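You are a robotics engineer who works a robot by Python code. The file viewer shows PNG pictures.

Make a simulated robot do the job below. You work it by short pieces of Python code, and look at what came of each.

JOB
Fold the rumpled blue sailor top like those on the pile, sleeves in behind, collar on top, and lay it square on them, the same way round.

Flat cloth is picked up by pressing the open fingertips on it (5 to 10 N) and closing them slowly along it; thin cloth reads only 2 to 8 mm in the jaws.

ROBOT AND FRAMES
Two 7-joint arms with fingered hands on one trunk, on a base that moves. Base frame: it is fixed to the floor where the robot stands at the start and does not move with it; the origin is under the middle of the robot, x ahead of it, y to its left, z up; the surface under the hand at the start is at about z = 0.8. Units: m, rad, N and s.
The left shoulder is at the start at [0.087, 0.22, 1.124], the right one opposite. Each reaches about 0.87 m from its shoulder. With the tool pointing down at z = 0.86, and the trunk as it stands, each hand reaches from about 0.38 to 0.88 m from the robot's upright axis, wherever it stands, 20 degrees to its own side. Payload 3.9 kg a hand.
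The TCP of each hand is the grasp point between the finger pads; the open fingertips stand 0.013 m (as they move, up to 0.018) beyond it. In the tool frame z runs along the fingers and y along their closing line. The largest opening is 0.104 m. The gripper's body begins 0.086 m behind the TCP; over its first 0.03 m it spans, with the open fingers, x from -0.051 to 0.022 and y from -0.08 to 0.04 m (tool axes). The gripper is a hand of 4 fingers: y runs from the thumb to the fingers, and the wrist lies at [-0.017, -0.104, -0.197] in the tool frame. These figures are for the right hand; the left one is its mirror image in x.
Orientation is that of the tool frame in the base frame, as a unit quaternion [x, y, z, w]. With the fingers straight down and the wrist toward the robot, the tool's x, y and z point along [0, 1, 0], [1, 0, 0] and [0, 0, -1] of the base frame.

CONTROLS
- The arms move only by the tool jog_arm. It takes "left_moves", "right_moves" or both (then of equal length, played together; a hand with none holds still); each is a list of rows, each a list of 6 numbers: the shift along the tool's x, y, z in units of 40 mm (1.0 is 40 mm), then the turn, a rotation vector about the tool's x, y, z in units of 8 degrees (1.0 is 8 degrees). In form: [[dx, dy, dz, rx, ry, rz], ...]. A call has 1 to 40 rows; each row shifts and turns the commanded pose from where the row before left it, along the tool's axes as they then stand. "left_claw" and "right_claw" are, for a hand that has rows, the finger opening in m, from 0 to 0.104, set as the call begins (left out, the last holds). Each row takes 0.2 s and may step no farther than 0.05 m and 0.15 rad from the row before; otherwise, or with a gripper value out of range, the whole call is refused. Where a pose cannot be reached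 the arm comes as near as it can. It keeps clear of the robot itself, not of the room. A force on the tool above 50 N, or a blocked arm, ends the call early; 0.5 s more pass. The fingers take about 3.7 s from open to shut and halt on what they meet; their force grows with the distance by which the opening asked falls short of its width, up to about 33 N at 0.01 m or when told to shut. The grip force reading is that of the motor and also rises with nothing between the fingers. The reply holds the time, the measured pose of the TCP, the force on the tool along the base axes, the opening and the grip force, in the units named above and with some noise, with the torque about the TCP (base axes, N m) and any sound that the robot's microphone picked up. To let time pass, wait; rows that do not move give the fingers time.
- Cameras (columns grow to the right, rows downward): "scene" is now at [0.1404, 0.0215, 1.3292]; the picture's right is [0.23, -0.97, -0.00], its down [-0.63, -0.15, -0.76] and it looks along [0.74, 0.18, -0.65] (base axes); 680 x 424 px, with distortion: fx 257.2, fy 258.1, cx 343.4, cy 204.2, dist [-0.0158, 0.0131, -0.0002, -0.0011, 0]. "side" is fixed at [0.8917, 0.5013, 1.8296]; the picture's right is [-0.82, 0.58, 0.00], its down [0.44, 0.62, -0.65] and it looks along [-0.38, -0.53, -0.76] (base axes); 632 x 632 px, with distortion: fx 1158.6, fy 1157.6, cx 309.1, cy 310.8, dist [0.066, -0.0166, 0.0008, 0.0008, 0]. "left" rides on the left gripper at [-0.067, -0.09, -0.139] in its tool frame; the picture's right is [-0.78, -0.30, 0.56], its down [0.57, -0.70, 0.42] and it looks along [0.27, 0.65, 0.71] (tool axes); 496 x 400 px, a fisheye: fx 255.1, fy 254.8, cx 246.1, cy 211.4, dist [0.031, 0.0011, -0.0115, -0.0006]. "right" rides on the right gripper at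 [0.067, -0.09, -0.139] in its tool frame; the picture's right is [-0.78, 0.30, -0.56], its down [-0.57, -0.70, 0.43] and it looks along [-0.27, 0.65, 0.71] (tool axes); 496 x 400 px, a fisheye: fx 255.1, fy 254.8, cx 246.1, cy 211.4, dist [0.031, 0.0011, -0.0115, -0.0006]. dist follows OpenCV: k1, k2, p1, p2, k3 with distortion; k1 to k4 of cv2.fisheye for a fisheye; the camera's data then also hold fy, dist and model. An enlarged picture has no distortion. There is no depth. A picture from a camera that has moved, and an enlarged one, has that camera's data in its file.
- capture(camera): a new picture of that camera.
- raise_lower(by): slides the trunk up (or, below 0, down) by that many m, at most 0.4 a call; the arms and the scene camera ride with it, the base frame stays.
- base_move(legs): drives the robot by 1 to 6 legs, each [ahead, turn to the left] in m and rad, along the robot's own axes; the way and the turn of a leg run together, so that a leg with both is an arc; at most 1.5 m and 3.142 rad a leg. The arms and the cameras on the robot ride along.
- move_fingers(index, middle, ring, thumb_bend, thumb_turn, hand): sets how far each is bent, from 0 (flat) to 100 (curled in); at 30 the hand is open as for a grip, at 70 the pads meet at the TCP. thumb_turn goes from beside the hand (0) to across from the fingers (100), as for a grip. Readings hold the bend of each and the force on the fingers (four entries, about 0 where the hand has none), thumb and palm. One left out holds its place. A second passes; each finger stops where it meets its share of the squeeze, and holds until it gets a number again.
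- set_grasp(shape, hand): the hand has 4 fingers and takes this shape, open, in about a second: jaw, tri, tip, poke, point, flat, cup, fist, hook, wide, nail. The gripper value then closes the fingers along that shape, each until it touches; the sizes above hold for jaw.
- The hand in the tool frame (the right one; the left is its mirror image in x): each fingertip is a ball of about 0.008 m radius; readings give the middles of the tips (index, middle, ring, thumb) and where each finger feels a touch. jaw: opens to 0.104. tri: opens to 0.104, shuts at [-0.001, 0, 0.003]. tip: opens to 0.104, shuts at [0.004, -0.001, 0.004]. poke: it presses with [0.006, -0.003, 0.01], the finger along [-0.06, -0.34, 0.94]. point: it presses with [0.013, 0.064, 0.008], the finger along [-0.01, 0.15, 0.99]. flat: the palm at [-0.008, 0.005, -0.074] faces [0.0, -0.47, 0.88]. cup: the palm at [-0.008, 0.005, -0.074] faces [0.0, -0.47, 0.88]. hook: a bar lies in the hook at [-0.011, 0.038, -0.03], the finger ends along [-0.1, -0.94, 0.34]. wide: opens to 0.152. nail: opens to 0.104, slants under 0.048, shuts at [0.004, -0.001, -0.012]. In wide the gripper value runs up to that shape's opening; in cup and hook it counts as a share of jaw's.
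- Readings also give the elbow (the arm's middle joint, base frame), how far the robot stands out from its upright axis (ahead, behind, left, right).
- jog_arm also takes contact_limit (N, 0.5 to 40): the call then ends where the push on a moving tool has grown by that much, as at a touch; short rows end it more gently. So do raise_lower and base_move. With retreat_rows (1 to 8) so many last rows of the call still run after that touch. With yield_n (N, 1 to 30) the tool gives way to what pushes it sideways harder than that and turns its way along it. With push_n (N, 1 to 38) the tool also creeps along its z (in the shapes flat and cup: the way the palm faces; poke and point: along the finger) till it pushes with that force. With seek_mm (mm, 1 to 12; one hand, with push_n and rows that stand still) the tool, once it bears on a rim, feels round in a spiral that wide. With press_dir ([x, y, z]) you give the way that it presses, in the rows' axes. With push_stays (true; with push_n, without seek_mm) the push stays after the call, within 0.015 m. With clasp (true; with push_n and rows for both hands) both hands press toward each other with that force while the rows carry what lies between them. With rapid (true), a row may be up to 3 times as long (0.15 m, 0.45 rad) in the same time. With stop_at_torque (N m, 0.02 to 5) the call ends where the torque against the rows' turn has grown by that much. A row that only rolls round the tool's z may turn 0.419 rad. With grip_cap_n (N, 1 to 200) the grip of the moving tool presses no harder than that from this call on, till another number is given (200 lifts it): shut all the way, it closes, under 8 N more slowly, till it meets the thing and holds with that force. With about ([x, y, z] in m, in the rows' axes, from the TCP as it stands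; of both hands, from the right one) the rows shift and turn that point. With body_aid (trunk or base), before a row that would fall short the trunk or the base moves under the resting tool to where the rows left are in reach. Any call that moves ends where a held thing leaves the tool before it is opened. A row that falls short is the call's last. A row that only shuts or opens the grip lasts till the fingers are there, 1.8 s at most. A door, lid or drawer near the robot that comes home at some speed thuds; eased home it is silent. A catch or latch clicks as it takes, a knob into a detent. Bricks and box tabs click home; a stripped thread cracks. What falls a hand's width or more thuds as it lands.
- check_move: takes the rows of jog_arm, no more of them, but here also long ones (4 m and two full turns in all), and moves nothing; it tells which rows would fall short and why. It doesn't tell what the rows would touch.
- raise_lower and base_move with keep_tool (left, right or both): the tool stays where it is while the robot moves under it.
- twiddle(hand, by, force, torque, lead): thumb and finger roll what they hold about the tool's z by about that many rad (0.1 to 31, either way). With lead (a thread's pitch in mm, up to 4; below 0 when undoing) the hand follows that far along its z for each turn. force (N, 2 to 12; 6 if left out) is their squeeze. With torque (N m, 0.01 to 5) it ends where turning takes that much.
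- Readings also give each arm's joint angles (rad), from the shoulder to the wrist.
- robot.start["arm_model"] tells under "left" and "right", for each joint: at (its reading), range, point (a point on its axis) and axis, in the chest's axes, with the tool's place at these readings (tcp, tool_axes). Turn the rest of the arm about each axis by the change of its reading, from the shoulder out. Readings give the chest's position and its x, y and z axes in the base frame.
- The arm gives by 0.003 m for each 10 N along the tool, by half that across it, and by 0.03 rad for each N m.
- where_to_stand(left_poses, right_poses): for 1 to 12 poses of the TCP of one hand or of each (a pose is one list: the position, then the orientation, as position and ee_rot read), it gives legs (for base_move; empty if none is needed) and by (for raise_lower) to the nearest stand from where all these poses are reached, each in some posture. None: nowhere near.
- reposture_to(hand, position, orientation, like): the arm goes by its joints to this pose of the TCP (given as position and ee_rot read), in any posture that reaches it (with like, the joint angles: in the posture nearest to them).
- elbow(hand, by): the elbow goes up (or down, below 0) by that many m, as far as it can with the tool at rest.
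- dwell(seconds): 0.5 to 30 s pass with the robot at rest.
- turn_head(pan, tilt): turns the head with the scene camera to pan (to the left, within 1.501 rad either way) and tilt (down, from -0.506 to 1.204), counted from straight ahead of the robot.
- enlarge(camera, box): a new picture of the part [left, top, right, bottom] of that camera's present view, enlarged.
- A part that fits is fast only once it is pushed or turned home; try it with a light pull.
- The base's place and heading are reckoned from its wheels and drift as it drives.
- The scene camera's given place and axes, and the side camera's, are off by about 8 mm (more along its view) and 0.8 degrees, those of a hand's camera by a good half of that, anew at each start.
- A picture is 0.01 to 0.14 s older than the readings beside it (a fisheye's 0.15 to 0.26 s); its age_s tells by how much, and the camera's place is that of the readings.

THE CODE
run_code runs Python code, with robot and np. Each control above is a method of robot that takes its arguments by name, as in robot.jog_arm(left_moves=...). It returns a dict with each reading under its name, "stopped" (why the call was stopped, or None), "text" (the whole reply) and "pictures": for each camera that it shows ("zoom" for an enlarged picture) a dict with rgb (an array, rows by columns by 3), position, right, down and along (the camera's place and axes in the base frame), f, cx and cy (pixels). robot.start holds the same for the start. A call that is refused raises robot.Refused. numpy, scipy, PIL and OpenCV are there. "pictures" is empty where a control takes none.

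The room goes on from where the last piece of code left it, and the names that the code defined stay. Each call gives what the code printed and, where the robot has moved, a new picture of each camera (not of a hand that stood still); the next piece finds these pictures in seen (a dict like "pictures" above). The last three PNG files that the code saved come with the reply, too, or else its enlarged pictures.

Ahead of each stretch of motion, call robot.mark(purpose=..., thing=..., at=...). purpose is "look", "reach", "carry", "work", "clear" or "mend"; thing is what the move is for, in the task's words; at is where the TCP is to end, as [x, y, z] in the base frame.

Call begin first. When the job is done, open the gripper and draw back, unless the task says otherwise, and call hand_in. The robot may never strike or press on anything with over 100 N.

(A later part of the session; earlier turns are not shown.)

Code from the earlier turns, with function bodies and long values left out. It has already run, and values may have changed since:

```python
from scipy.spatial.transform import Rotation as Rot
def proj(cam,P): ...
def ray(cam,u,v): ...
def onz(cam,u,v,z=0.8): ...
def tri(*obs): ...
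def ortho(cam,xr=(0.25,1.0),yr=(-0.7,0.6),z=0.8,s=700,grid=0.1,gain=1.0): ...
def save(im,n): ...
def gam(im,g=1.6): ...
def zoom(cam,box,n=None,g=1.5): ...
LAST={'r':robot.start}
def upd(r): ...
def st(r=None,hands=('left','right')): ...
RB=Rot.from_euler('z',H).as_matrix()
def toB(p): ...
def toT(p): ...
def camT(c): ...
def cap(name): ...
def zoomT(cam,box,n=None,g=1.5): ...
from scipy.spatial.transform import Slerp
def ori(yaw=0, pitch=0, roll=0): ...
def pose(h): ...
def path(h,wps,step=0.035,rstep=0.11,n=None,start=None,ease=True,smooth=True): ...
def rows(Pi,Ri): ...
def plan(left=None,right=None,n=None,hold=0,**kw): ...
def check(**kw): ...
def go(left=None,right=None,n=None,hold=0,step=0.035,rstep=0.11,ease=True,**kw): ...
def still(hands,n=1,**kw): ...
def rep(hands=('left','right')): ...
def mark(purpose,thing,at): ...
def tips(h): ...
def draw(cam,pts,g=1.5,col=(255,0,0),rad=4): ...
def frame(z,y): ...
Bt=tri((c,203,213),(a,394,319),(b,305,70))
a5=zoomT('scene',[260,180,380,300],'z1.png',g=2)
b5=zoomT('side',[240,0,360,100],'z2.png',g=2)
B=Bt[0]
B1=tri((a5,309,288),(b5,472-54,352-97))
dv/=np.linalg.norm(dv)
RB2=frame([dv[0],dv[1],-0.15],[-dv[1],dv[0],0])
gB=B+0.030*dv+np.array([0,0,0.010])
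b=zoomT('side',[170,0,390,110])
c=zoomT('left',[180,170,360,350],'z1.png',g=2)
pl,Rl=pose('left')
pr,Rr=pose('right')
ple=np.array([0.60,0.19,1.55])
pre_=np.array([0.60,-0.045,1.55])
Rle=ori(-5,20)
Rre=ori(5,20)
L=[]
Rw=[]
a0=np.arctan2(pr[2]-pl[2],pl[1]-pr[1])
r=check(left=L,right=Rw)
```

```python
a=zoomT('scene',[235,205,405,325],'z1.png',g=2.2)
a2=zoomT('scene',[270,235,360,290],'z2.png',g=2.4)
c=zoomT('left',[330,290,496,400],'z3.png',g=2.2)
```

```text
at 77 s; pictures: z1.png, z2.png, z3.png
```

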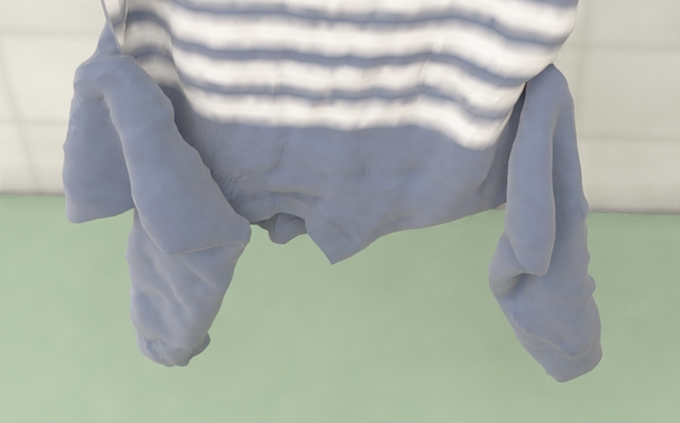

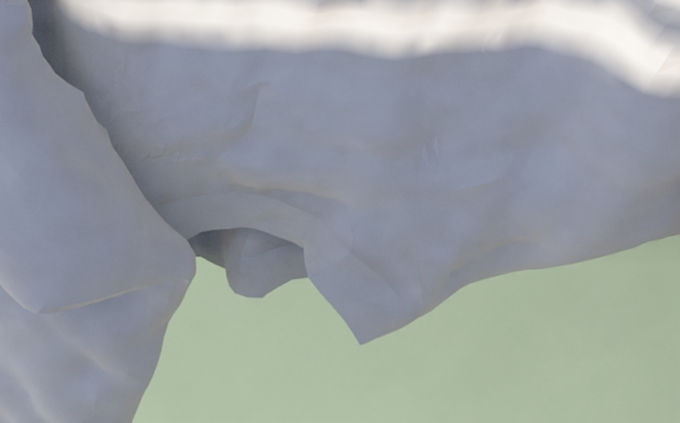

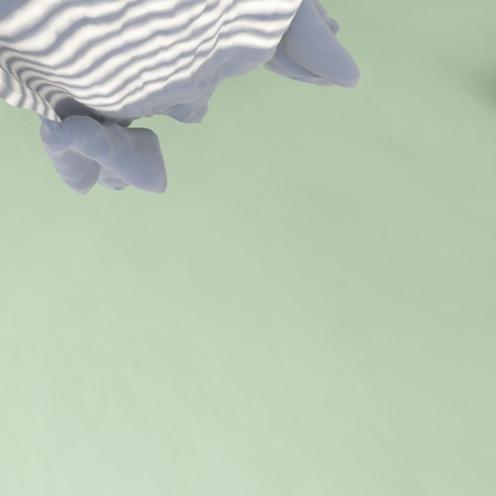

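```python
sd=cap('side')
print('cuffL',tri((a,180,365),(sd,178-7,512-14)))
def onu(cam,px,py,u):
    o,d=ray(cam,px,py);return o+d*(u-o[0])/d[0]
print('cuffR',onu(a,565,380,0.6),'neck',onu(a,333,263,0.6),'armpits',onu(a,125,60,0.6),onu(a,545,70,0.6))
def both(u,z,pit,vc=0.07,hw=0.1175,yaw=5):
    return (np.array([u,vc+hw,z]),ori(-yaw,pit)),(np.array([u,vc-hw,z]),ori(yaw,pit))
def two(lst,**k):
    q=[both(*x,**k) for x in lst];return dict(left=[x[0] for x in q],right=[x[1] for x in q])
_=check(**two([(0.84,1.55,40),(0.78,1.36,35),(0.70,1.20,30),(0.55,1.02,25),(0.38,0.94,15)]))
print(onz(cap('scene'),343,265))
```

```text
cuffL (array([0.63048256, 0.22582367, 0.93587654]), [0.007740281651086375, 0.007740281651086261])
cuffR [ 0.6        -0.08537206  0.96895532] neck [0.6        0.09007725 1.09025115] armpits [0.6        0.21105821 1.26463262] [ 0.6        -0.0489005   1.26603656]
every row is in reach
left fingertips at the last pose, as now bent (base frame): [[0.424, 0.031, 0.936], [0.431, 0.048, 0.935], [0.436, 0.065, 0.938], [0.42, 0.042, 0.935]]
right fingertips at the last pose, as now bent (base frame): [[0.342, -0.172, 0.937], [0.346, -0.192, 0.936], [0.332, -0.207, 0.94], [0.335, -0.183, 0.937]]
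[0.94606908 0.0441141  0.8       ]
at 80 s; pictures: scene, side
```

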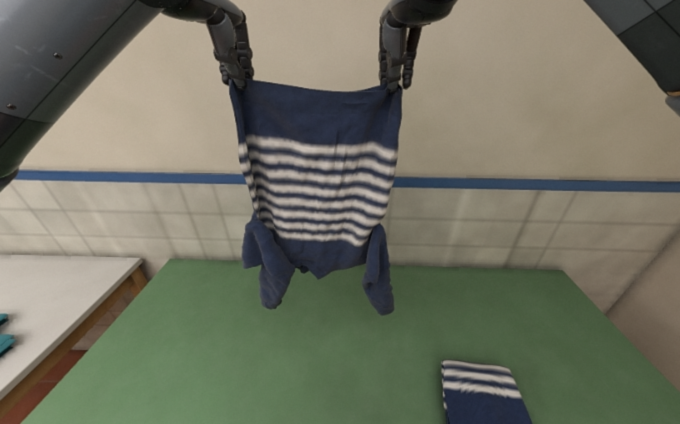

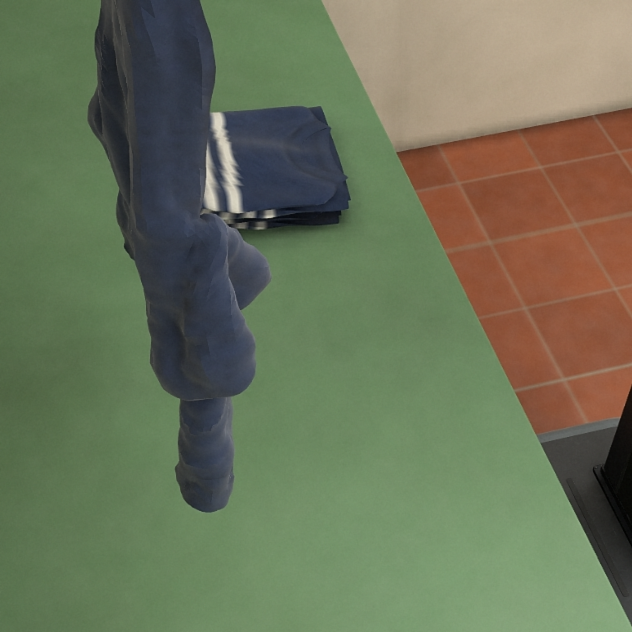

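```python
mark('work','lay the top face down on the table',[0.84,0.19,1.41])
go(**two([(0.84,1.555,38)]),step=0.025)
r=upd(robot.raise_lower(by=-0.15));rep()
P=[(0.775,1.26,32),(0.66,1.12,28),(0.52,0.98,22),(0.40,0.87,16),(0.35,0.825,12)]
_=check(**two(P))
```

```text
t 82.6 stopped None
  left [0.8403 0.1886 1.5557] z [ 0.61 -0.05 -0.79] y [ 0.78 -0.06  0.62] F [-0.2 -0.4 -0.6] w 0.0 gf 32.7 ff [0.1, 0.0, 0.1, 0.0, 0.0, 0.0] j [ 1.61  0.74 -0.77  0.98  0.79 -0.93  0.53] elb [0.36 0.3  1.45]
  right [ 0.8396 -0.0474  1.5561] z [ 0.62  0.05 -0.79] y [0.78 0.06 0.62] F [-0.3  0.6 -0.8] w 0.0 gf 33.3 ff [0.0, 0.0, 0.0, 0.1, 0.1, 0.1] j [ 1.89  0.49 -0.86  0.44 -2.2   0.82 -2.82] elb [ 0.36 -0.22  1.5 ]
t 85.0 stopped None
  left [0.8387 0.189  1.4063] z [ 0.61 -0.05 -0.79] y [ 0.78 -0.06  0.62] F [-0.1 -0.3 -0.6] w 0.0 gf 33.1 ff [0.0, 0.1, 0.0, 0.0, 0.1, 0.1] j [ 1.61  0.75 -0.8   0.99  0.8  -0.92  0.54] elb [0.36 0.31 1.3 ]
  right [ 0.8393 -0.0474  1.4066] z [ 0.62  0.05 -0.79] y [0.78 0.06 0.62] F [-0.6  0.3 -0.7] w 0.0 gf 32.8 ff [0.1, 0.1, 0.0, 0.1, 0.1, 0.0] j [ 1.88  0.49 -0.82  0.45 -2.24  0.83 -2.82] elb [ 0.36 -0.22  1.35]
every row is in reach
left fingertips at the last pose, as now bent (base frame): [[0.396, 0.042, 0.82], [0.403, 0.059, 0.818], [0.408, 0.076, 0.822], [0.392, 0.053, 0.819]]
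right fingertips at the last pose, as now bent (base frame): [[0.31, -0.163, 0.823], [0.315, -0.183, 0.821], [0.302, -0.198, 0.825], [0.305, -0.174, 0.822]]
at 85 s; pictures: scene, right, left, side
```

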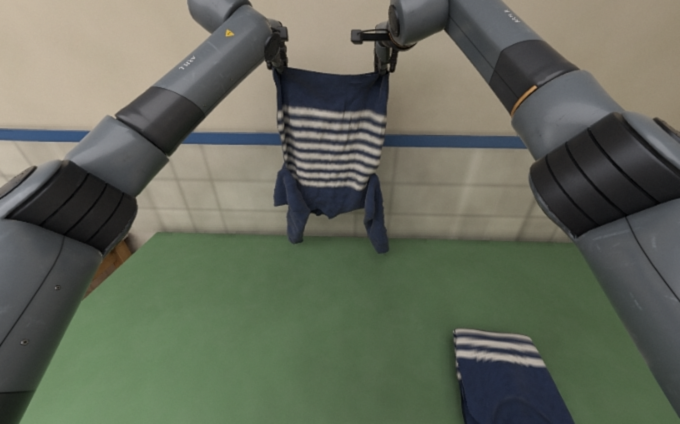

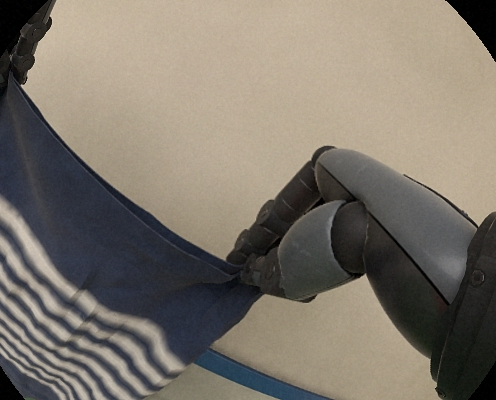

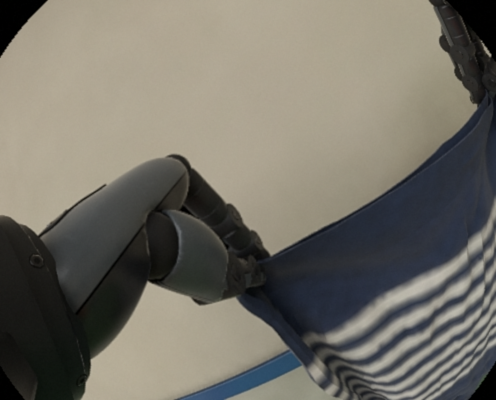

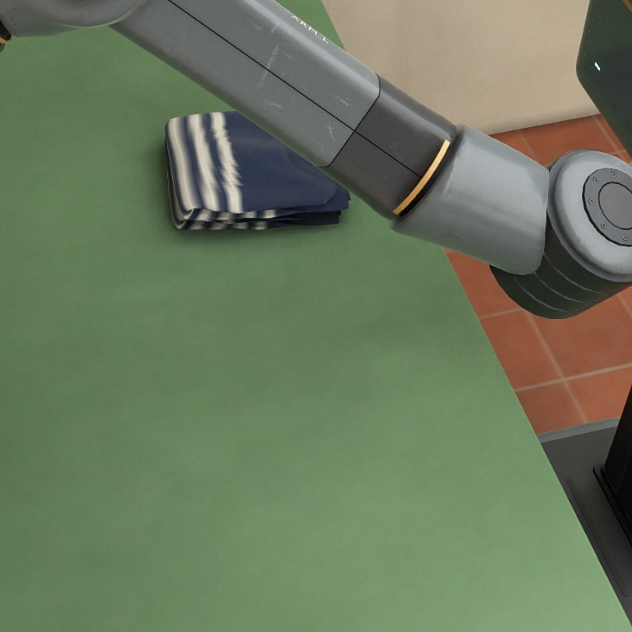

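```python
mark('work','lay the top face down on the table',[0.37,0.19,0.845])
P=[(0.775,1.26,32),(0.66,1.12,28),(0.52,0.98,22),(0.41,0.88,16),(0.37,0.845,13)]
go(**two(P),step=0.028)
mark('look','the top on the table',[0.37,0.19,0.845])
r=upd(robot.turn_head(pan=0.05,tilt=0.98))
sc=cap('scene');save(ortho(sc,xr=(0.22,1.0),yr=(-0.5,0.55),s=850,gain=1.5),'o1.png')
```

```text
t 91.4 stopped None
  left [0.3724 0.1874 0.8424] z [ 0.23 -0.02 -0.97] y [ 0.97 -0.09  0.23] F [ 0.1 -0.2 -0.1] w 0.0 gf 32.4 ff [0.0, 0.0, 0.0, 0.0, 0.1, 0.0] j [-0.22  1.29 -0.91  2.43 -0.51 -0.94  1.57] elb [0.05 0.49 1.11]
  right [ 0.3693 -0.0506  0.8458] z [ 0.22  0.02 -0.98] y [0.97 0.09 0.22] F [ 0.3  0.6 -0.3] w 0.0 gf 33.0 ff [0.1, 0.0, 0.0, 0.1, 0.1, 0.0] j [ 1.47  0.73 -1.92  2.36 -2.85  1.52 -0.98] elb [ 0.36 -0.32  1.22]
at 93 s; pictures: scene, right, left, side, o1.png
```

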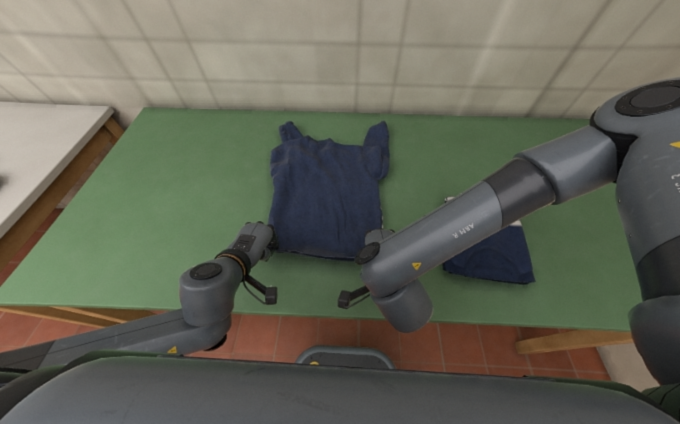

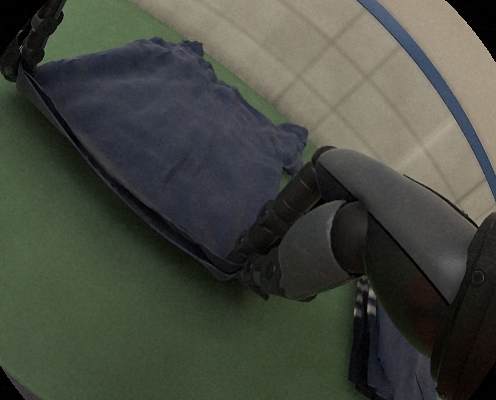

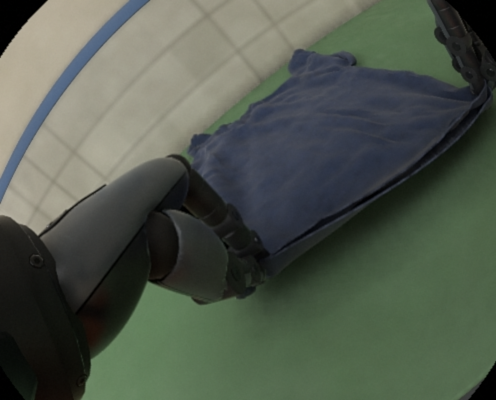

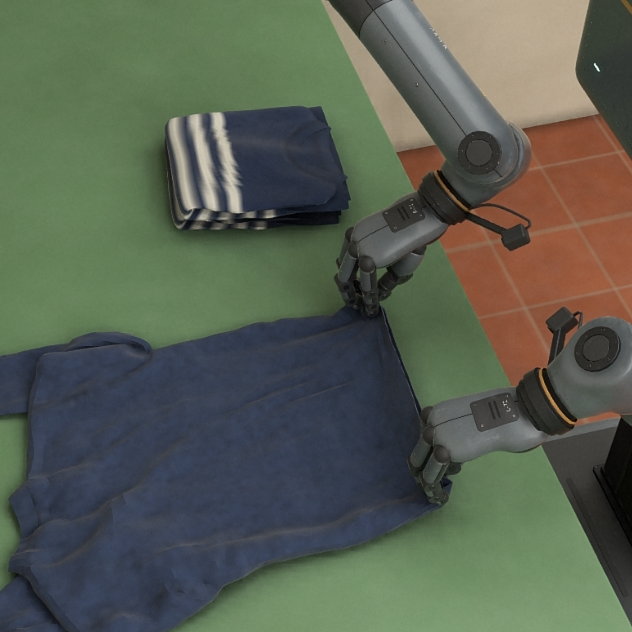

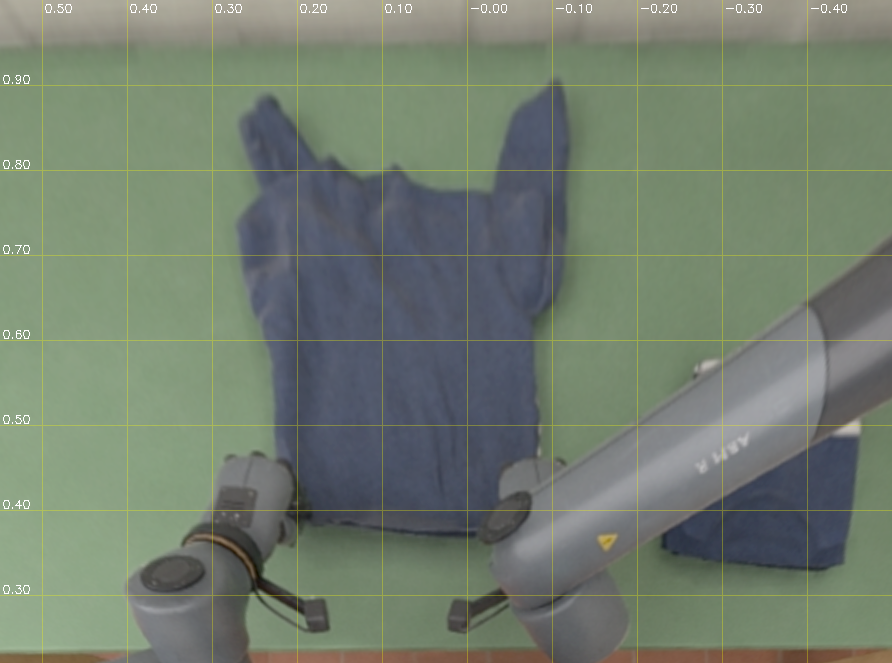

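```python
mark('work','set the hem on the table',[0.35,0.19,0.822])
go(**two([(0.352,0.822,12)],hw=0.12),n=3)
mark('clear','let go of the hem',[0.42,0.22,0.95])
still(['left','right'],5,left_claw=0.04,right_claw=0.04)
go(left=[np.array([0.352,0.195,0.87]),(np.array([0.46,0.30,0.98]),ori(-5,15))],right=[np.array([0.352,-0.055,0.87]),(np.array([0.48,-0.16,1.0]),ori(5,15))],step=0.035)
a=zoomT('scene',[255,105,405,199],'z1.png',g=2.0)
b=zoomT('side',[0,312,320,632],'z2.png',g=2.0)
```

```text
t 93.9 stopped None
  left [0.3516 0.1903 0.8219] z [ 0.21 -0.02 -0.98] y [ 0.98 -0.08  0.21] F [ 0.  -0.4  0. ] w 0.0 gf 32.8 ff [0.0, 0.0, 0.1, 0.0, 0.0, 0.1] j [-0.26  1.28 -0.94  2.4  -0.57 -0.92  1.6 ] elb [0.04 0.49 1.11]
  right [ 0.3521 -0.0502  0.8226] z [ 0.21  0.02 -0.98] y [0.97 0.09 0.21] F [0.1 0.6 0.3] w 0.0 gf 33.1 ff [0.1, 0.1, 0.1, 0.1, 0.1, 0.0] j [ 1.5   0.6  -2.02  2.32 -2.86  1.54 -0.85] elb [ 0.37 -0.29  1.22]
t 95.9 stopped None
  left [0.3516 0.1903 0.8225] z [ 0.2  -0.02 -0.98] y [ 0.98 -0.08  0.2 ] F [ 0.1 -0.1 -0.1] w 0.0403 gf 0.1 ff [0.0, 0.0, 0.0, 0.1, 0.0, 0.1] j [-0.26  1.28 -0.93  2.4  -0.57 -0.92  1.59] elb [0.04 0.49 1.11]
  right [ 0.3523 -0.05    0.8212] z [ 0.21  0.02 -0.98] y [0.97 0.09 0.21] F [-0.1  0.2  0.1] w 0.0406 gf 0.0 ff [0.1, 0.0, 0.1, 0.1, 0.0, 0.0] j [ 1.49  0.6  -2.02  2.31 -2.86  1.54 -0.85] elb [ 0.37 -0.29  1.22]
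t 97.0 stopped None
  left [0.3533 0.1932 0.8579] z [ 0.2  -0.01 -0.98] y [ 0.98 -0.08  0.2 ] F [-0.2 -0.2  0.4] w 0.04 gf 0.1 ff [0.0, 0.0, 0.0, 0.0, 0.0, 0.0] j [-0.57  1.   -0.6   2.5  -0.43 -0.9   1.13] elb [-0.04  0.45  1.07]
  right [ 0.3522 -0.0563  0.872 ] z [ 0.21  0.02 -0.98] y [0.97 0.09 0.21] F [ 0.1  0.1 -0.2] w 0.0406 gf 0.1 ff [0.1, 0.0, 0.0, 0.0, 0.0, 0.1] j [ 1.72  0.62 -2.03  2.42 -2.7   1.5  -0.77] elb [ 0.37 -0.27  1.28]
at 97 s; pictures: scene, right, left, side, z1.png, z2.png
```

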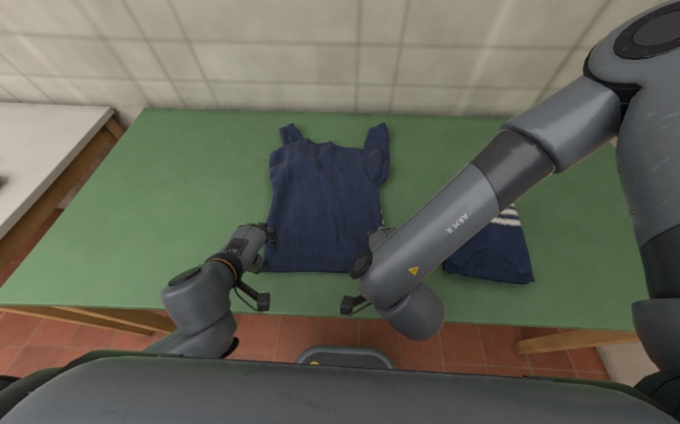

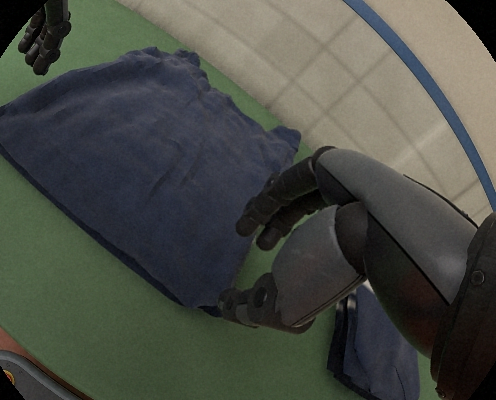

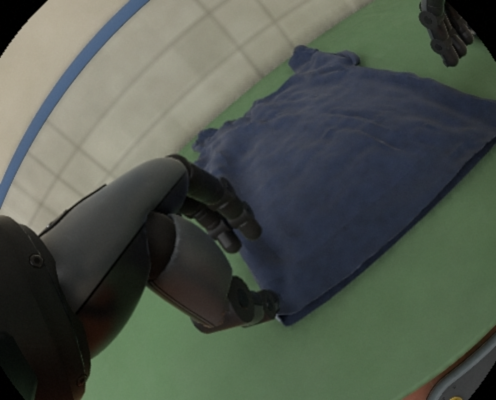

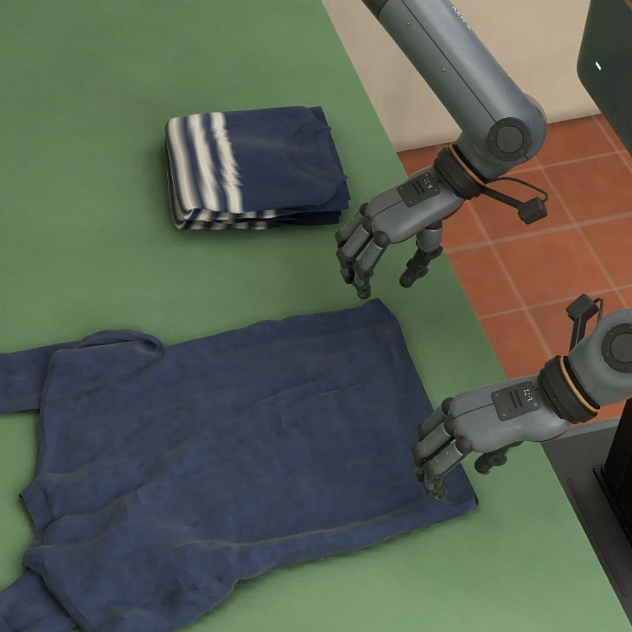

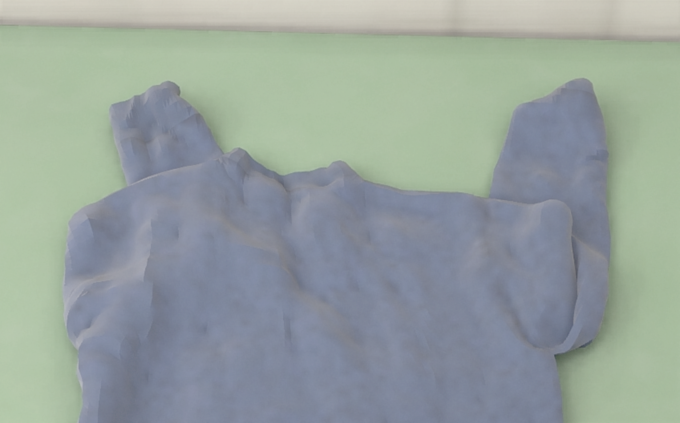

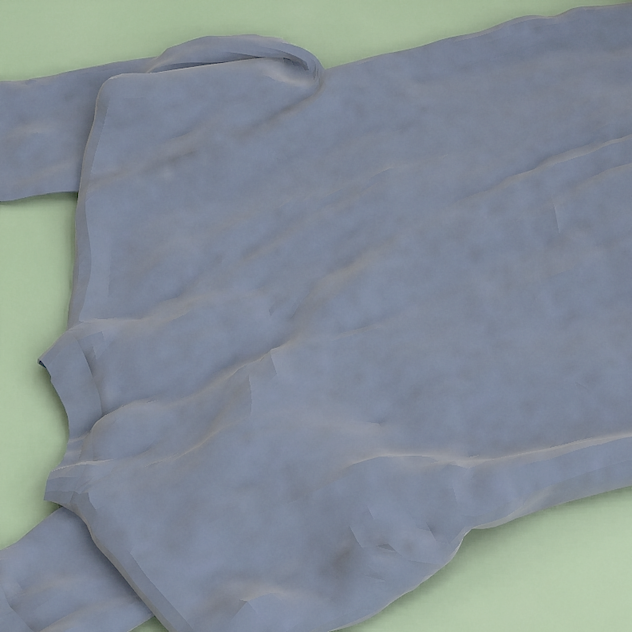

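```python
print(LAST['r']['text'])
AM=robot.start['arm_model']
def chest():
    r=LAST['r'];return toT(r['chest position']),RB.T@np.array(r['chest axes']).T
def fk(h,q,full=False):
    m=AM[h];R=np.eye(3);t=np.zeros(3);pts=[]
    for i in range(7):
        a=np.array(m['axis'][i]);p=np.array(m['point'][i]);Ri=Rot.from_rotvec(a/np.linalg.norm(a)*(q[i]-m['at'][i])).as_matrix()
        pts.append(R@p+t);t=t+R@(p-Ri@p);R=R@Ri
    cp,cR=chest();P=cp+cR@(R@np.array(m['tcp'])+t);Rt=cR@R@np.array(m['tool_axes']).T
    return (P,Rt,[cp+cR@x for x in pts]) if full else (P,Rt)
for h in ('left','right'):
    P,Rt=fk(h,LAST['r'][h+'_joint angles']);print(P.round(3),pose(h)[0].round(3),np.abs(Rt-pose(h)[1]).max())
from scipy.optimize import least_squares
def ik(h,p,R,q0,w=0.01):
    lo,hi=np.array(AM[h]['range']).T;q0=np.clip(q0,lo+0.06,hi-0.06)
    def f(q):
        P,Rt=fk(h,q);return np.r_[(P-p)*10,Rot.from_matrix(Rt.T@R).as_rotvec()*3,w*(q-q0)]
    s=least_squares(f,q0,bounds=(lo+0.05,hi-0.05));return s.x,np.linalg.norm(s.fun[:6])
ql=np.array([0.8,1.0,-0.6,1.8,0.9,-1.3,0.8])
for h,p,R in [('left',[0.83,0.23,0.83],ori(0,15)),('right',[0.84,-0.07,0.83],ori(0,15)),('right',[0.62,-0.12,1.0],ori(0,15))]:
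    q,e=ik(h,np.array(p),R,ql);print(h,q.round(2),round(e,4),fk(h,q,True)[2][3].round(2))
```

```text
time_s: 97.0
left_position: [0.3988, 0.0556, 0.8579]
left_ee_rot: [0.842, 0.53, 0.056, 0.086]
left_force: [-0.3, -0.1, 0.4]
left_ft_torque: [0.03, -0.01, 0.04]
left_gripper_width: 0.04
left_gripper_force: 0.1
left_shape: jaw
left_bend: [55.0, 54.0, 55.0, 54.0, 100.0]
left_finger forces: [0.0, 0.0, 0.0, 0.0, 0.0, 0.0]
left_fingertips: [[-0.0087, 0.0278, 0.0043], [0.0103, 0.0283, 0.0043], [0.0325, 0.028, 0.0012], [-0.0005, -0.0296, 0.0023]]
left_joint angles: [-0.572, 1.0, -0.599, 2.505, -0.431, -0.897, 1.129]
left_elbow: [0.1179, 0.4359, 1.07]
left hand out of reach, approached as far as the arm can: row 2 (row 2: joint 4 at its end (1 is at the shoulder); short by 0.01 m and 0.0 rad)
right_position: [0.3094, -0.1774, 0.872]
right_ee_rot: [0.792, 0.601, 0.065, 0.084]
right_force: [0.1, 0.1, -0.2]
right_ft_torque: [-0.03, -0.02, -0.01]
right_gripper_width: 0.0406
right_gripper_force: 0.1
right_shape: jaw
right_bend: [55.0, 55.0, 54.0, 53.0, 100.0]
right_finger forces: [0.1, 0.0, 0.0, 0.0, 0.0, 0.1]
right_fingertips: [[0.009, 0.027, 0.0035], [-0.0112, 0.0281, 0.0038], [-0.0318, 0.0279, 0.001], [0.0006, -0.0291, 0.0024]]
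right_joint angles: [1.719, 0.625, -2.032, 2.424, -2.695, 1.501, -0.77]
right_elbow: [0.25, -0.3869, 1.2838]
left joints allow a turn about the tool's z of: [1.047, -1.745]
right joints allow a turn about the tool's z of: [5.76, -0.349]
trunk travel left (down, up): [-0.667, 0.273]
robot x, y, heading: [-0.0009, 0.0004, -0.362]
stands out: [0.44, 0.24, 0.53, 0.35]
chest position: [0.0002, -0.0007, 1.2148]
chest axes: [[0.9335, -0.3585, -0.0002], [0.3585, 0.9335, 0.0004], [0.0, -0.0004, 1.0]]
head pan, tilt: [0.052, 0.977]
[0.353 0.193 0.858] [0.353 0.193 0.858] 0.0029917768298103053
[ 0.353 -0.057  0.872] [ 0.352 -0.056  0.872] 0.0025849422704609937
left [ 0.99  0.39 -0.97  0.54  0.55 -0.4   0.73] 0.0004 [0.34 0.26 1.09]
right [ 1.33  0.06 -2.52  0.34  1.39 -0.25  1.49] 0.1373 [ 0.35 -0.16  1.12]
right [ 0.67  0.83 -0.83  2.04  0.26 -1.33  1.14] 0.0001 [ 0.26 -0.4   1.07]
at 97 s; pictures: none, as the robot has not moved
```

```python
a=zoomT('scene',[240,100,420,290]);save(ortho(a,xr=(0.3,0.96),yr=(-0.25,0.4),z=0.812,s=1200,gain=2.0,grid=0.05),'o1.png')
def lean(R,deg,axis=(0,-1,0)): return Rot.from_rotvec(np.radians(deg)*np.array(axis,float)).as_matrix()@R
def ikt(h,p,R,dz=0,q0=ql):
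    q,e=ik(h,np.array(p,float)-[0,0,dz],R,q0);return q.round(2),round(float(e),3),(fk(h,q,True)[2][3]+[0,0,dz]).round(2)
for dz in (0,-0.1):
  for yaw,ln in [(90,30),(90,45),(70,35),(60,30)]:
    Rr=Rot.from_euler('z',yaw-90,degrees=True).as_matrix()@lean(ori(90),ln)
    Rl=Rot.from_euler('z',90-yaw+15,degrees=True).as_matrix()@lean(ori(-90),ln)
    print(dz,yaw,ln,'R',ikt('right',[0.83,-0.07,0.812],Rr,dz),'L',ikt('left',[0.83,0.225,0.812],Rl,dz))
```

```text
0 90 30 R (array([ 1.18,  0.19, -0.75,  0.36,  1.59, -0.74, -1.79]), 0.503, array([ 0.36, -0.2 ,  1.13])) L (array([ 1.11,  0.38, -0.68,  0.36,  1.59, -0.72, -1.73]), 0.324, array([0.36, 0.25, 1.12]))
0 90 45 R (array([ 1.12,  0.16, -0.6 ,  0.36,  1.59, -0.58, -2.07]), 0.25, array([ 0.35, -0.2 ,  1.11])) L (array([ 1.05,  0.34, -0.53,  0.36,  1.58, -0.55, -2.01]), 0.068, array([0.35, 0.25, 1.11]))
0 70 35 R (array([ 1.2 ,  0.15, -1.17,  0.37,  1.58, -0.39, -1.23]), 0.205, array([ 0.36, -0.18,  1.12])) L (array([ 1.14,  0.34, -1.17,  0.37,  1.55, -0.37, -1.08]), 0.04, array([0.36, 0.23, 1.12]))
0 60 30 R (array([ 1.24,  0.14, -1.45,  0.37,  1.57, -0.35, -0.78]), 0.232, array([ 0.36, -0.18,  1.12])) L (array([ 1.19,  0.33, -1.48,  0.37,  1.55, -0.34, -0.63]), 0.074, array([0.36, 0.23, 1.12]))
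-0.1 90 30 R (array([ 1.31,  0.23, -0.74,  0.36,  1.59, -0.88, -1.69]), 0.254, array([ 0.37, -0.2 ,  1.07])) L (array([ 1.25,  0.43, -0.7 ,  0.36,  1.58, -0.87, -1.63]), 0.072, array([0.37, 0.26, 1.07]))
-0.1 90 45 R (array([ 1.13,  0.27, -0.6 ,  0.62,  1.38, -0.72, -1.75]), 0.001, array([ 0.36, -0.23,  1.02])) L (array([ 0.95,  0.59, -0.69,  0.92,  1.31, -0.62, -1.42]), 0.0, array([0.33, 0.32, 1.  ]))
-0.1 70 35 R (array([ 1.2 ,  0.29, -0.93,  0.65,  1.18, -0.62, -0.97]), 0.001, array([ 0.36, -0.22,  1.03])) L (array([ 1.06,  0.61, -0.98,  0.9 ,  1.04, -0.6 , -0.64]), 0.0, array([0.35, 0.32, 1.03]))
-0.1 60 30 R (array([ 1.26,  0.23, -1.02,  0.54,  1.15, -0.63, -0.71]), 0.001, array([ 0.37, -0.2 ,  1.05])) L (array([ 1.1 ,  0.56, -1.  ,  0.83,  0.96, -0.66, -0.39]), 0.0, array([0.35, 0.3 , 1.03]))
at 97 s; pictures: o1.png
```

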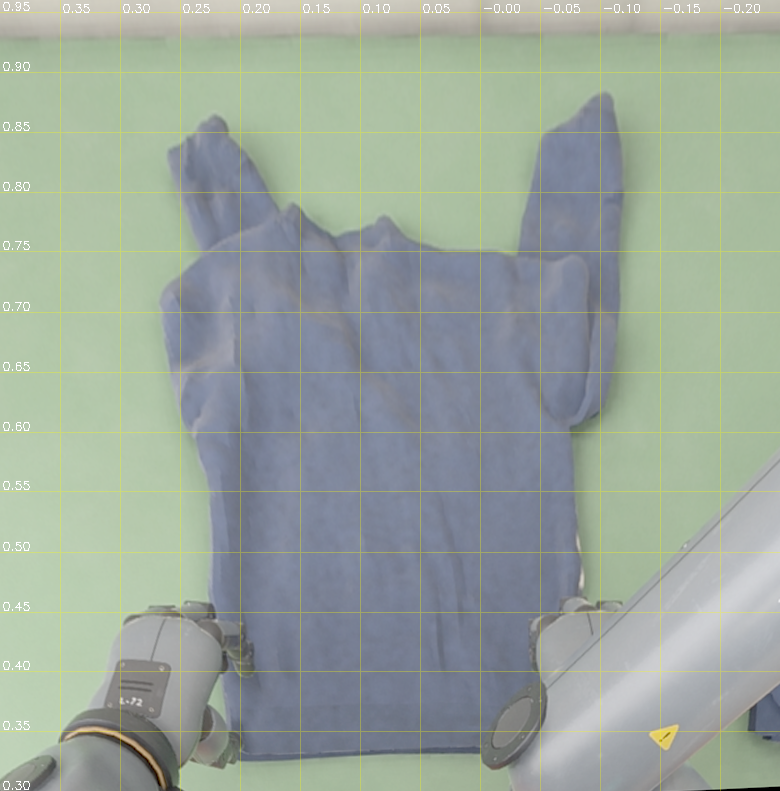

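```python
def Rz(d): return Rot.from_euler('z',d,degrees=True).as_matrix()
def Rtx(d): return Rot.from_euler('x',d,degrees=True).as_matrix()
def ok(**kw):
    r=robot.check_move(**plan(**kw));good='every row is in reach' in r['text']
    if not good: print(r['text'])
    return good
def gok(left=None,right=None,**kw):
    k={a:kw[a] for a in ('n','step','rstep','ease') if a in kw}
    assert ok(left=left,right=right,**k),'not in reach'
    return go(left=left,right=right,**kw)
RcR=Rz(-15)@lean(ori(90),35)@Rtx(-4)
RcL=Rz(20)@lean(ori(-90),35)@Rtx(-4)
for h,R in (('right',RcR),('left',RcL)):
    t=np.array([[0.011,0.048,0.004],[-0.011,0.048,0.004],[0,-0.048,0.002]])*[1 if h=='right' else -1,1,1];print(h,(t@R.T).round(4))
mark('reach','sleeve ends of the top',[0.82,0.232,0.82])
gok(left=[np.array([0.39,0.20,0.885]),(np.array([0.50,0.24,0.98]),ori(-20,15)),(np.array([0.72,0.235,1.02]),RcL)],right=[np.array([0.39,-0.07,0.90]),(np.array([0.52,-0.14,1.06]),ori(5,25))],step=0.04,rstep=0.13,left_claw=0.08,right_claw=0.085)
q,e=ik('right',np.array([0.68,-0.10,1.03]),RcR,ql);print(q,e)
r=upd(robot.reposture_to(hand='right',position=[float(x) for x in toB([0.68,-0.10,1.03])],orientation=[float(x) for x in Rot.from_matrix(RB@RcR).as_quat()],like=[float(x) for x in q]));rep()
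```

```text
right [[ 0.0041  0.0488 -0.0068]
 [ 0.0215  0.0441  0.0058]
 [-0.0094 -0.0469 -0.0044]]
left [[ 0.0084 -0.0482 -0.0068]
 [ 0.0253 -0.042   0.0058]
 [-0.0134  0.0459 -0.0044]]
left hand would fall short: row 1, 2, 3 (row 1: joint 4 at its end (1 is at the shoulder); short by 0.01 m and 0.0 rad; another posture of the arm reaches the last pose; with body_aid the robot looks for a place from which the rows are in reach)
left fingertips at the last pose, as now bent (base frame): [[0.749, -0.063, 1.014], [0.766, -0.063, 1.025], [0.781, -0.063, 1.039], [0.759, -0.006, 1.016]]
right fingertips at the last pose, as now bent (base frame): [[0.466, -0.313, 1.068], [0.461, -0.332, 1.068], [0.454, -0.352, 1.071], [0.413, -0.308, 1.046]]
Traceback (most recent call last):
  File "code40", line 17, in <module>
    gok(left=[np.array([0.39,0.20,0.885]),(np.array([0.50,0.24,0.98]),ori(-20,15)),(np.array([0.72,0.235,1.02]),RcL)],right=[np.array([0.39,-0.07,0.90]),(np.array([0.52,-0.14,1.06]),ori(5,25))],step=0.04,rstep=0.13,left_claw=0.08,right_claw=0.085)
    ~~~^^^^^^^^^^^^^^^^^^^^^^^^^^^^^^^^^^^^^^^^^^^^^^^^^^^^^^^^^^^^^^^^^^^^^^^^^^^^^^^^^^^^^^^^^^^^^^^^^^^^^^^^^^^^^^^^^^^^^^^^^^^^^^^^^^^^^^^^^^^^^^^^^^^^^^^^^^^^^^^^^^^^^^^^^^^^^^^^^^^^^^^^^^^^^^^^^^^^^^^^^^^^^^^^^^^^^^^^^^^^^^^^^^^^^^^^^^^^^^^^
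  File "code40", line 10, in gok
    assert ok(left=left,right=right,**k),'not in reach'
           ~~^^^^^^^^^^^^^^^^^^^^^^^^^^^
AssertionError: not in reach
at 97 s; pictures: scene, side
```

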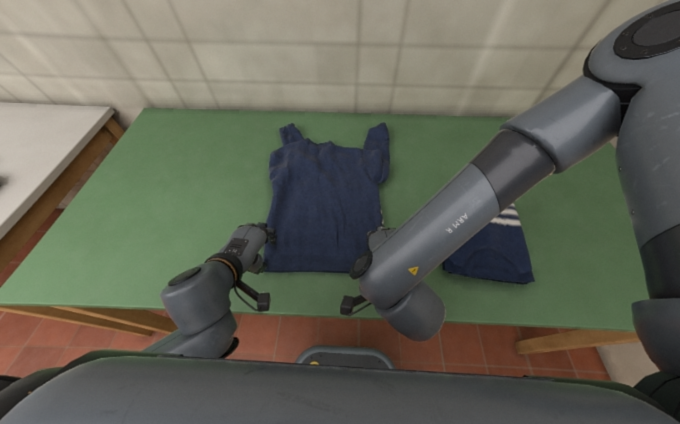

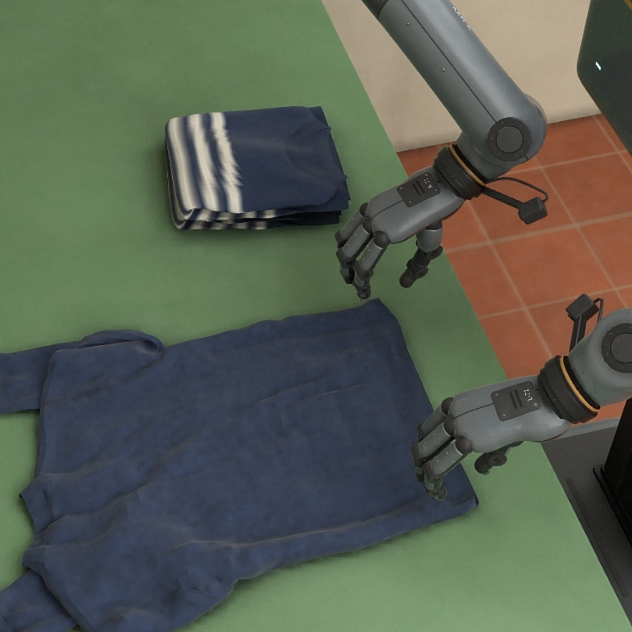

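```python
mark('reach','sleeve ends of the top',[0.82,0.232,0.82])
gok(left=[(np.array([0.43,0.205,0.866]),ori(-8,7)),(np.array([0.55,0.23,0.96]),ori(-25,12)),(np.array([0.72,0.235,1.03]),RcL)],right=[np.array([0.41,-0.07,0.90]),(np.array([0.52,-0.14,1.06]),ori(5,25))],step=0.04,rstep=0.13,left_claw=0.08,right_claw=0.085)
q,e=ik('right',np.array([0.68,-0.10,1.03]),RcR,ql);print(q,e)
r=upd(robot.reposture_to(hand='right',position=[float(x) for x in toB([0.68,-0.10,1.03])],orientation=[float(x) for x in Rot.from_matrix(RB@RcR).as_quat()],like=[float(x) for x in q]));rep()
```

```text
t 100.5 stopped None
  left [0.7189 0.2348 1.0305] z [ 0.56  0.13 -0.82] y [ 0.31 -0.95  0.06] F [-0.1 -0.6  0. ] w 0.0801 gf 0.1 ff [0.0, 0.1, 0.0, 0.0, 0.0, 0.0] j [ 0.88  1.13 -0.78  1.66  1.38 -0.76 -0.81] elb [0.26 0.44 1.17]
  right [ 0.5209 -0.1398  1.0594] z [ 0.42  0.04 -0.91] y [0.9  0.09 0.42] F [-0.4  0.6 -0.6] w 0.0874 gf 0.0 ff [0.1, 0.0, 0.0, 0.0, 0.0, 0.1] j [ 2.26  1.35 -2.2   2.38 -2.54  0.92 -1.28] elb [ 0.22 -0.42  1.4 ]
[ 0.90166287  0.9350707  -0.82678009  1.82909924  1.06044921 -0.84063798
 -0.52580472] 0.00010372595962479479
t 105.8 stopped None
  left [0.7192 0.2349 1.03  ] z [ 0.56  0.13 -0.82] y [ 0.31 -0.95  0.06] F [0.2 0.1 0. ] w 0.0801 gf 0.1 ff [0.0, 0.1, 0.0, 0.0, 0.1, 0.0] j [ 0.88  1.13 -0.78  1.66  1.38 -0.76 -0.81] elb [0.26 0.44 1.17]
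  right [ 0.6797 -0.1002  1.03  ] z [ 0.57 -0.08 -0.82] y [0.22 0.97 0.06] F [-0.5  0.7 -0.3] w 0.0874 gf 0.1 ff [0.0, 0.0, 0.0, 0.1, 0.1, 0.0] j [ 0.9   0.93 -0.82  1.83  1.06 -0.84 -0.52] elb [ 0.29 -0.41  1.14]
at 106 s; pictures: scene, right, left, side
```

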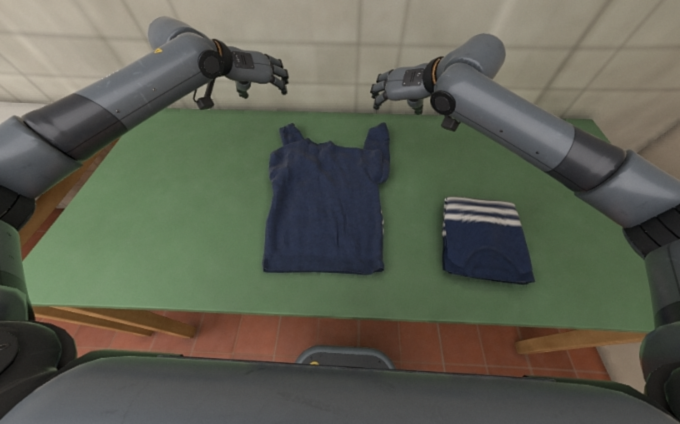

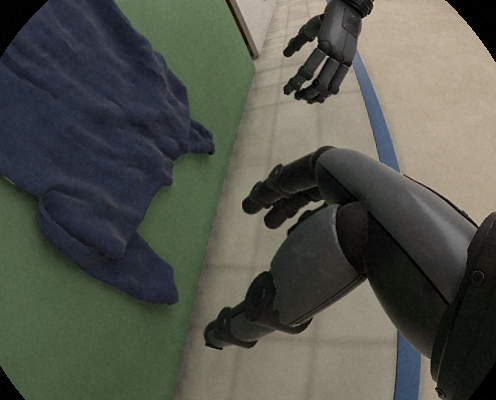

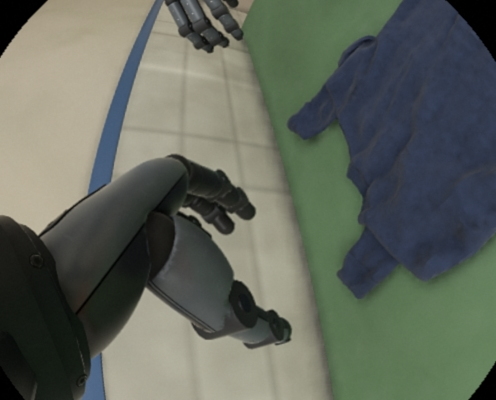

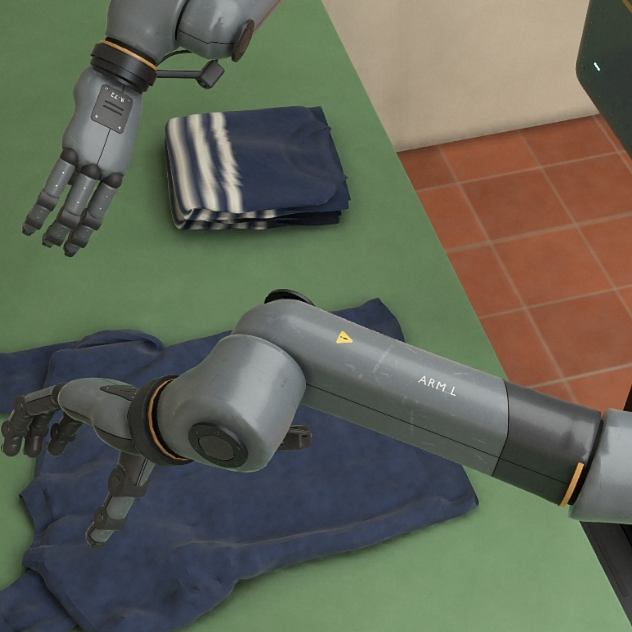

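```python
rc=cap('right');lc=cap('left');sc=cap('scene')
o=np.hstack([ortho(c_,xr=(0.55,0.96),yr=(-0.18,0.33),z=0.81,s=1000,gain=2.0,grid=0.05) for c_ in (lc,rc)]);save(o,'o1.png')
zp=zoomT('scene',[420,185,560,295]);save(ortho(zp,xr=(0.26,0.6),yr=(-0.5,-0.16),z=0.832,s=2000,gain=1.8,grid=0.05),'o2.png')
zq=zoomT('side',[150,80,370,260]);save(ortho(zq,xr=(0.26,0.6),yr=(-0.5,-0.16),z=0.832,s=2000,gain=1.8,grid=0.05),'o3.png')
```

```text
at 106 s; pictures: o1.png, o2.png, o3.png
```

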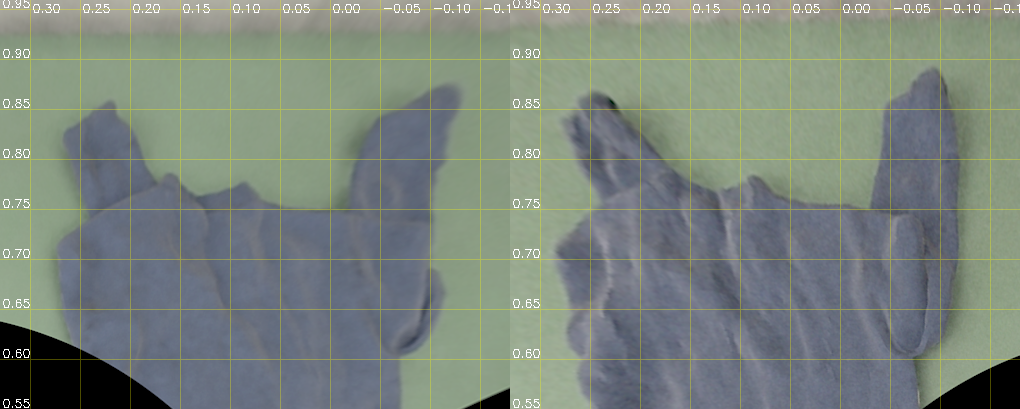

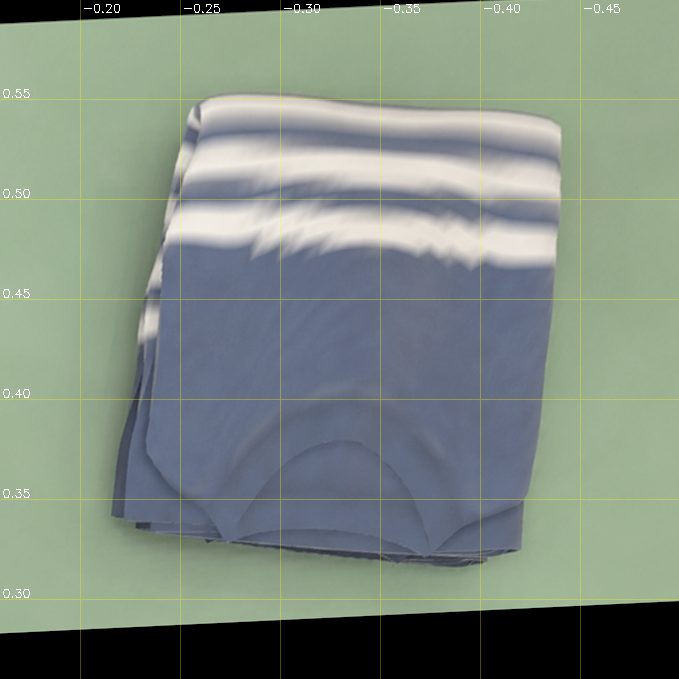

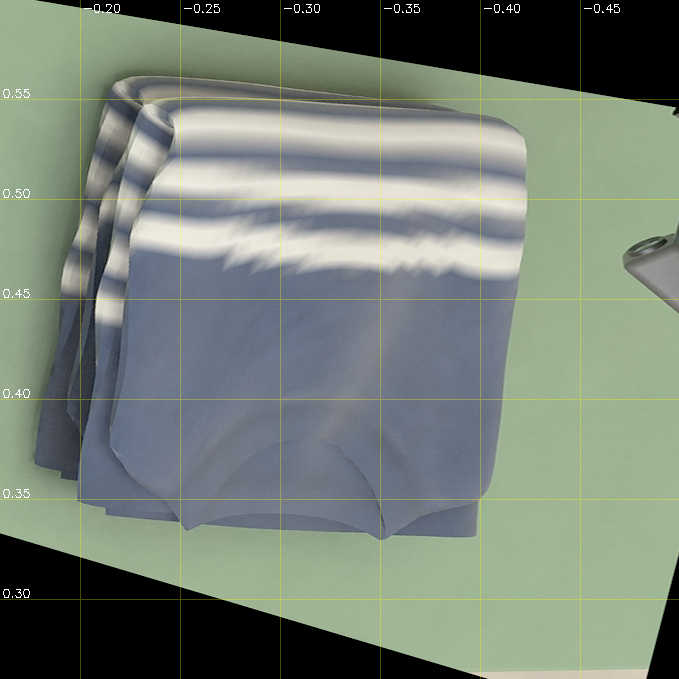

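```python
cL=np.array([0.815,0.233,0.812]);cR=np.array([0.822,-0.080,0.812])
mark('reach','sleeve ends of the top',cL)
r=upd(robot.raise_lower(by=-0.10))
up=np.array([0,0,1.])
assert ok(left=[cL+0.07*up-[0.01,0,0],cL],right=[cR+0.07*up-[0.01,0,0],cR])
go(left=[cL+0.07*up-[0.01,0,0],cL+0.022*up],right=[cR+0.07*up-[0.01,0,0],cR+0.022*up],step=0.035)
r=gok(left=[cL-0.004*up],right=[cR-0.004*up],n=6,ease=False,contact_limit=3)
print(tips('left').round(4),tips('right').round(4))
```

```text
t 109.6 stopped None
  left [0.8162 0.2319 0.8333] z [ 0.56  0.13 -0.82] y [ 0.31 -0.95  0.06] F [-0.1  0.1  0.2] w 0.0801 gf 0.1 ff [0.0, 0.0, 0.1, 0.0, 0.0, 0.1] j [ 1.04  0.69 -0.81  0.93  1.52 -0.72 -1.29] elb [0.34 0.34 1.04]
  right [ 0.8227 -0.0805  0.8332] z [ 0.57 -0.08 -0.82] y [0.22 0.97 0.06] F [-0.3  0.4 -0.3] w 0.0874 gf 0.1 ff [0.0, 0.0, 0.0, 0.0, 0.0, 0.1] j [ 1.16  0.41 -0.88  0.8   1.38 -0.67 -1.17] elb [ 0.36 -0.26  1.04]
t 111.2 stopped stopped in row 6 (right hand): the force on the tool changed by as much as was asked; the commanded pose now lies on the row's line, as far along as the tool got
  left [0.8151 0.234  0.8166] z [ 0.56  0.13 -0.82] y [ 0.31 -0.95  0.06] F [-0.1 -0.   0.1] w 0.0801 gf 0.0 ff [0.1, 0.0, 0.0, 0.1, 0.0, 0.0] j [ 1.03  0.67 -0.8   0.89  1.53 -0.7  -1.34] elb [0.34 0.34 1.03]
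  right [ 0.8223 -0.0802  0.8189] z [ 0.57 -0.08 -0.82] y [0.22 0.97 0.06] F [-0.3  0.3  0.9] w 0.0879 gf 0.1 ff [0.8, 0.0, 0.0, 0.0, 0.0, 0.0] j [ 1.16  0.38 -0.87  0.76  1.39 -0.66 -1.21] elb [ 0.36 -0.25  1.03]
[[0.8234 0.1878 0.81  ]
 [0.8409 0.1921 0.822 ]
 [0.8564 0.1979 0.8383]
 [0.8019 0.2806 0.8111]] [[ 0.8272 -0.0292  0.811 ]
 [ 0.8449 -0.0346  0.8248]
 [ 0.8612 -0.0392  0.8398]
 [ 0.8123 -0.1306  0.8132]]
at 111 s; pictures: scene, right, left, side
```

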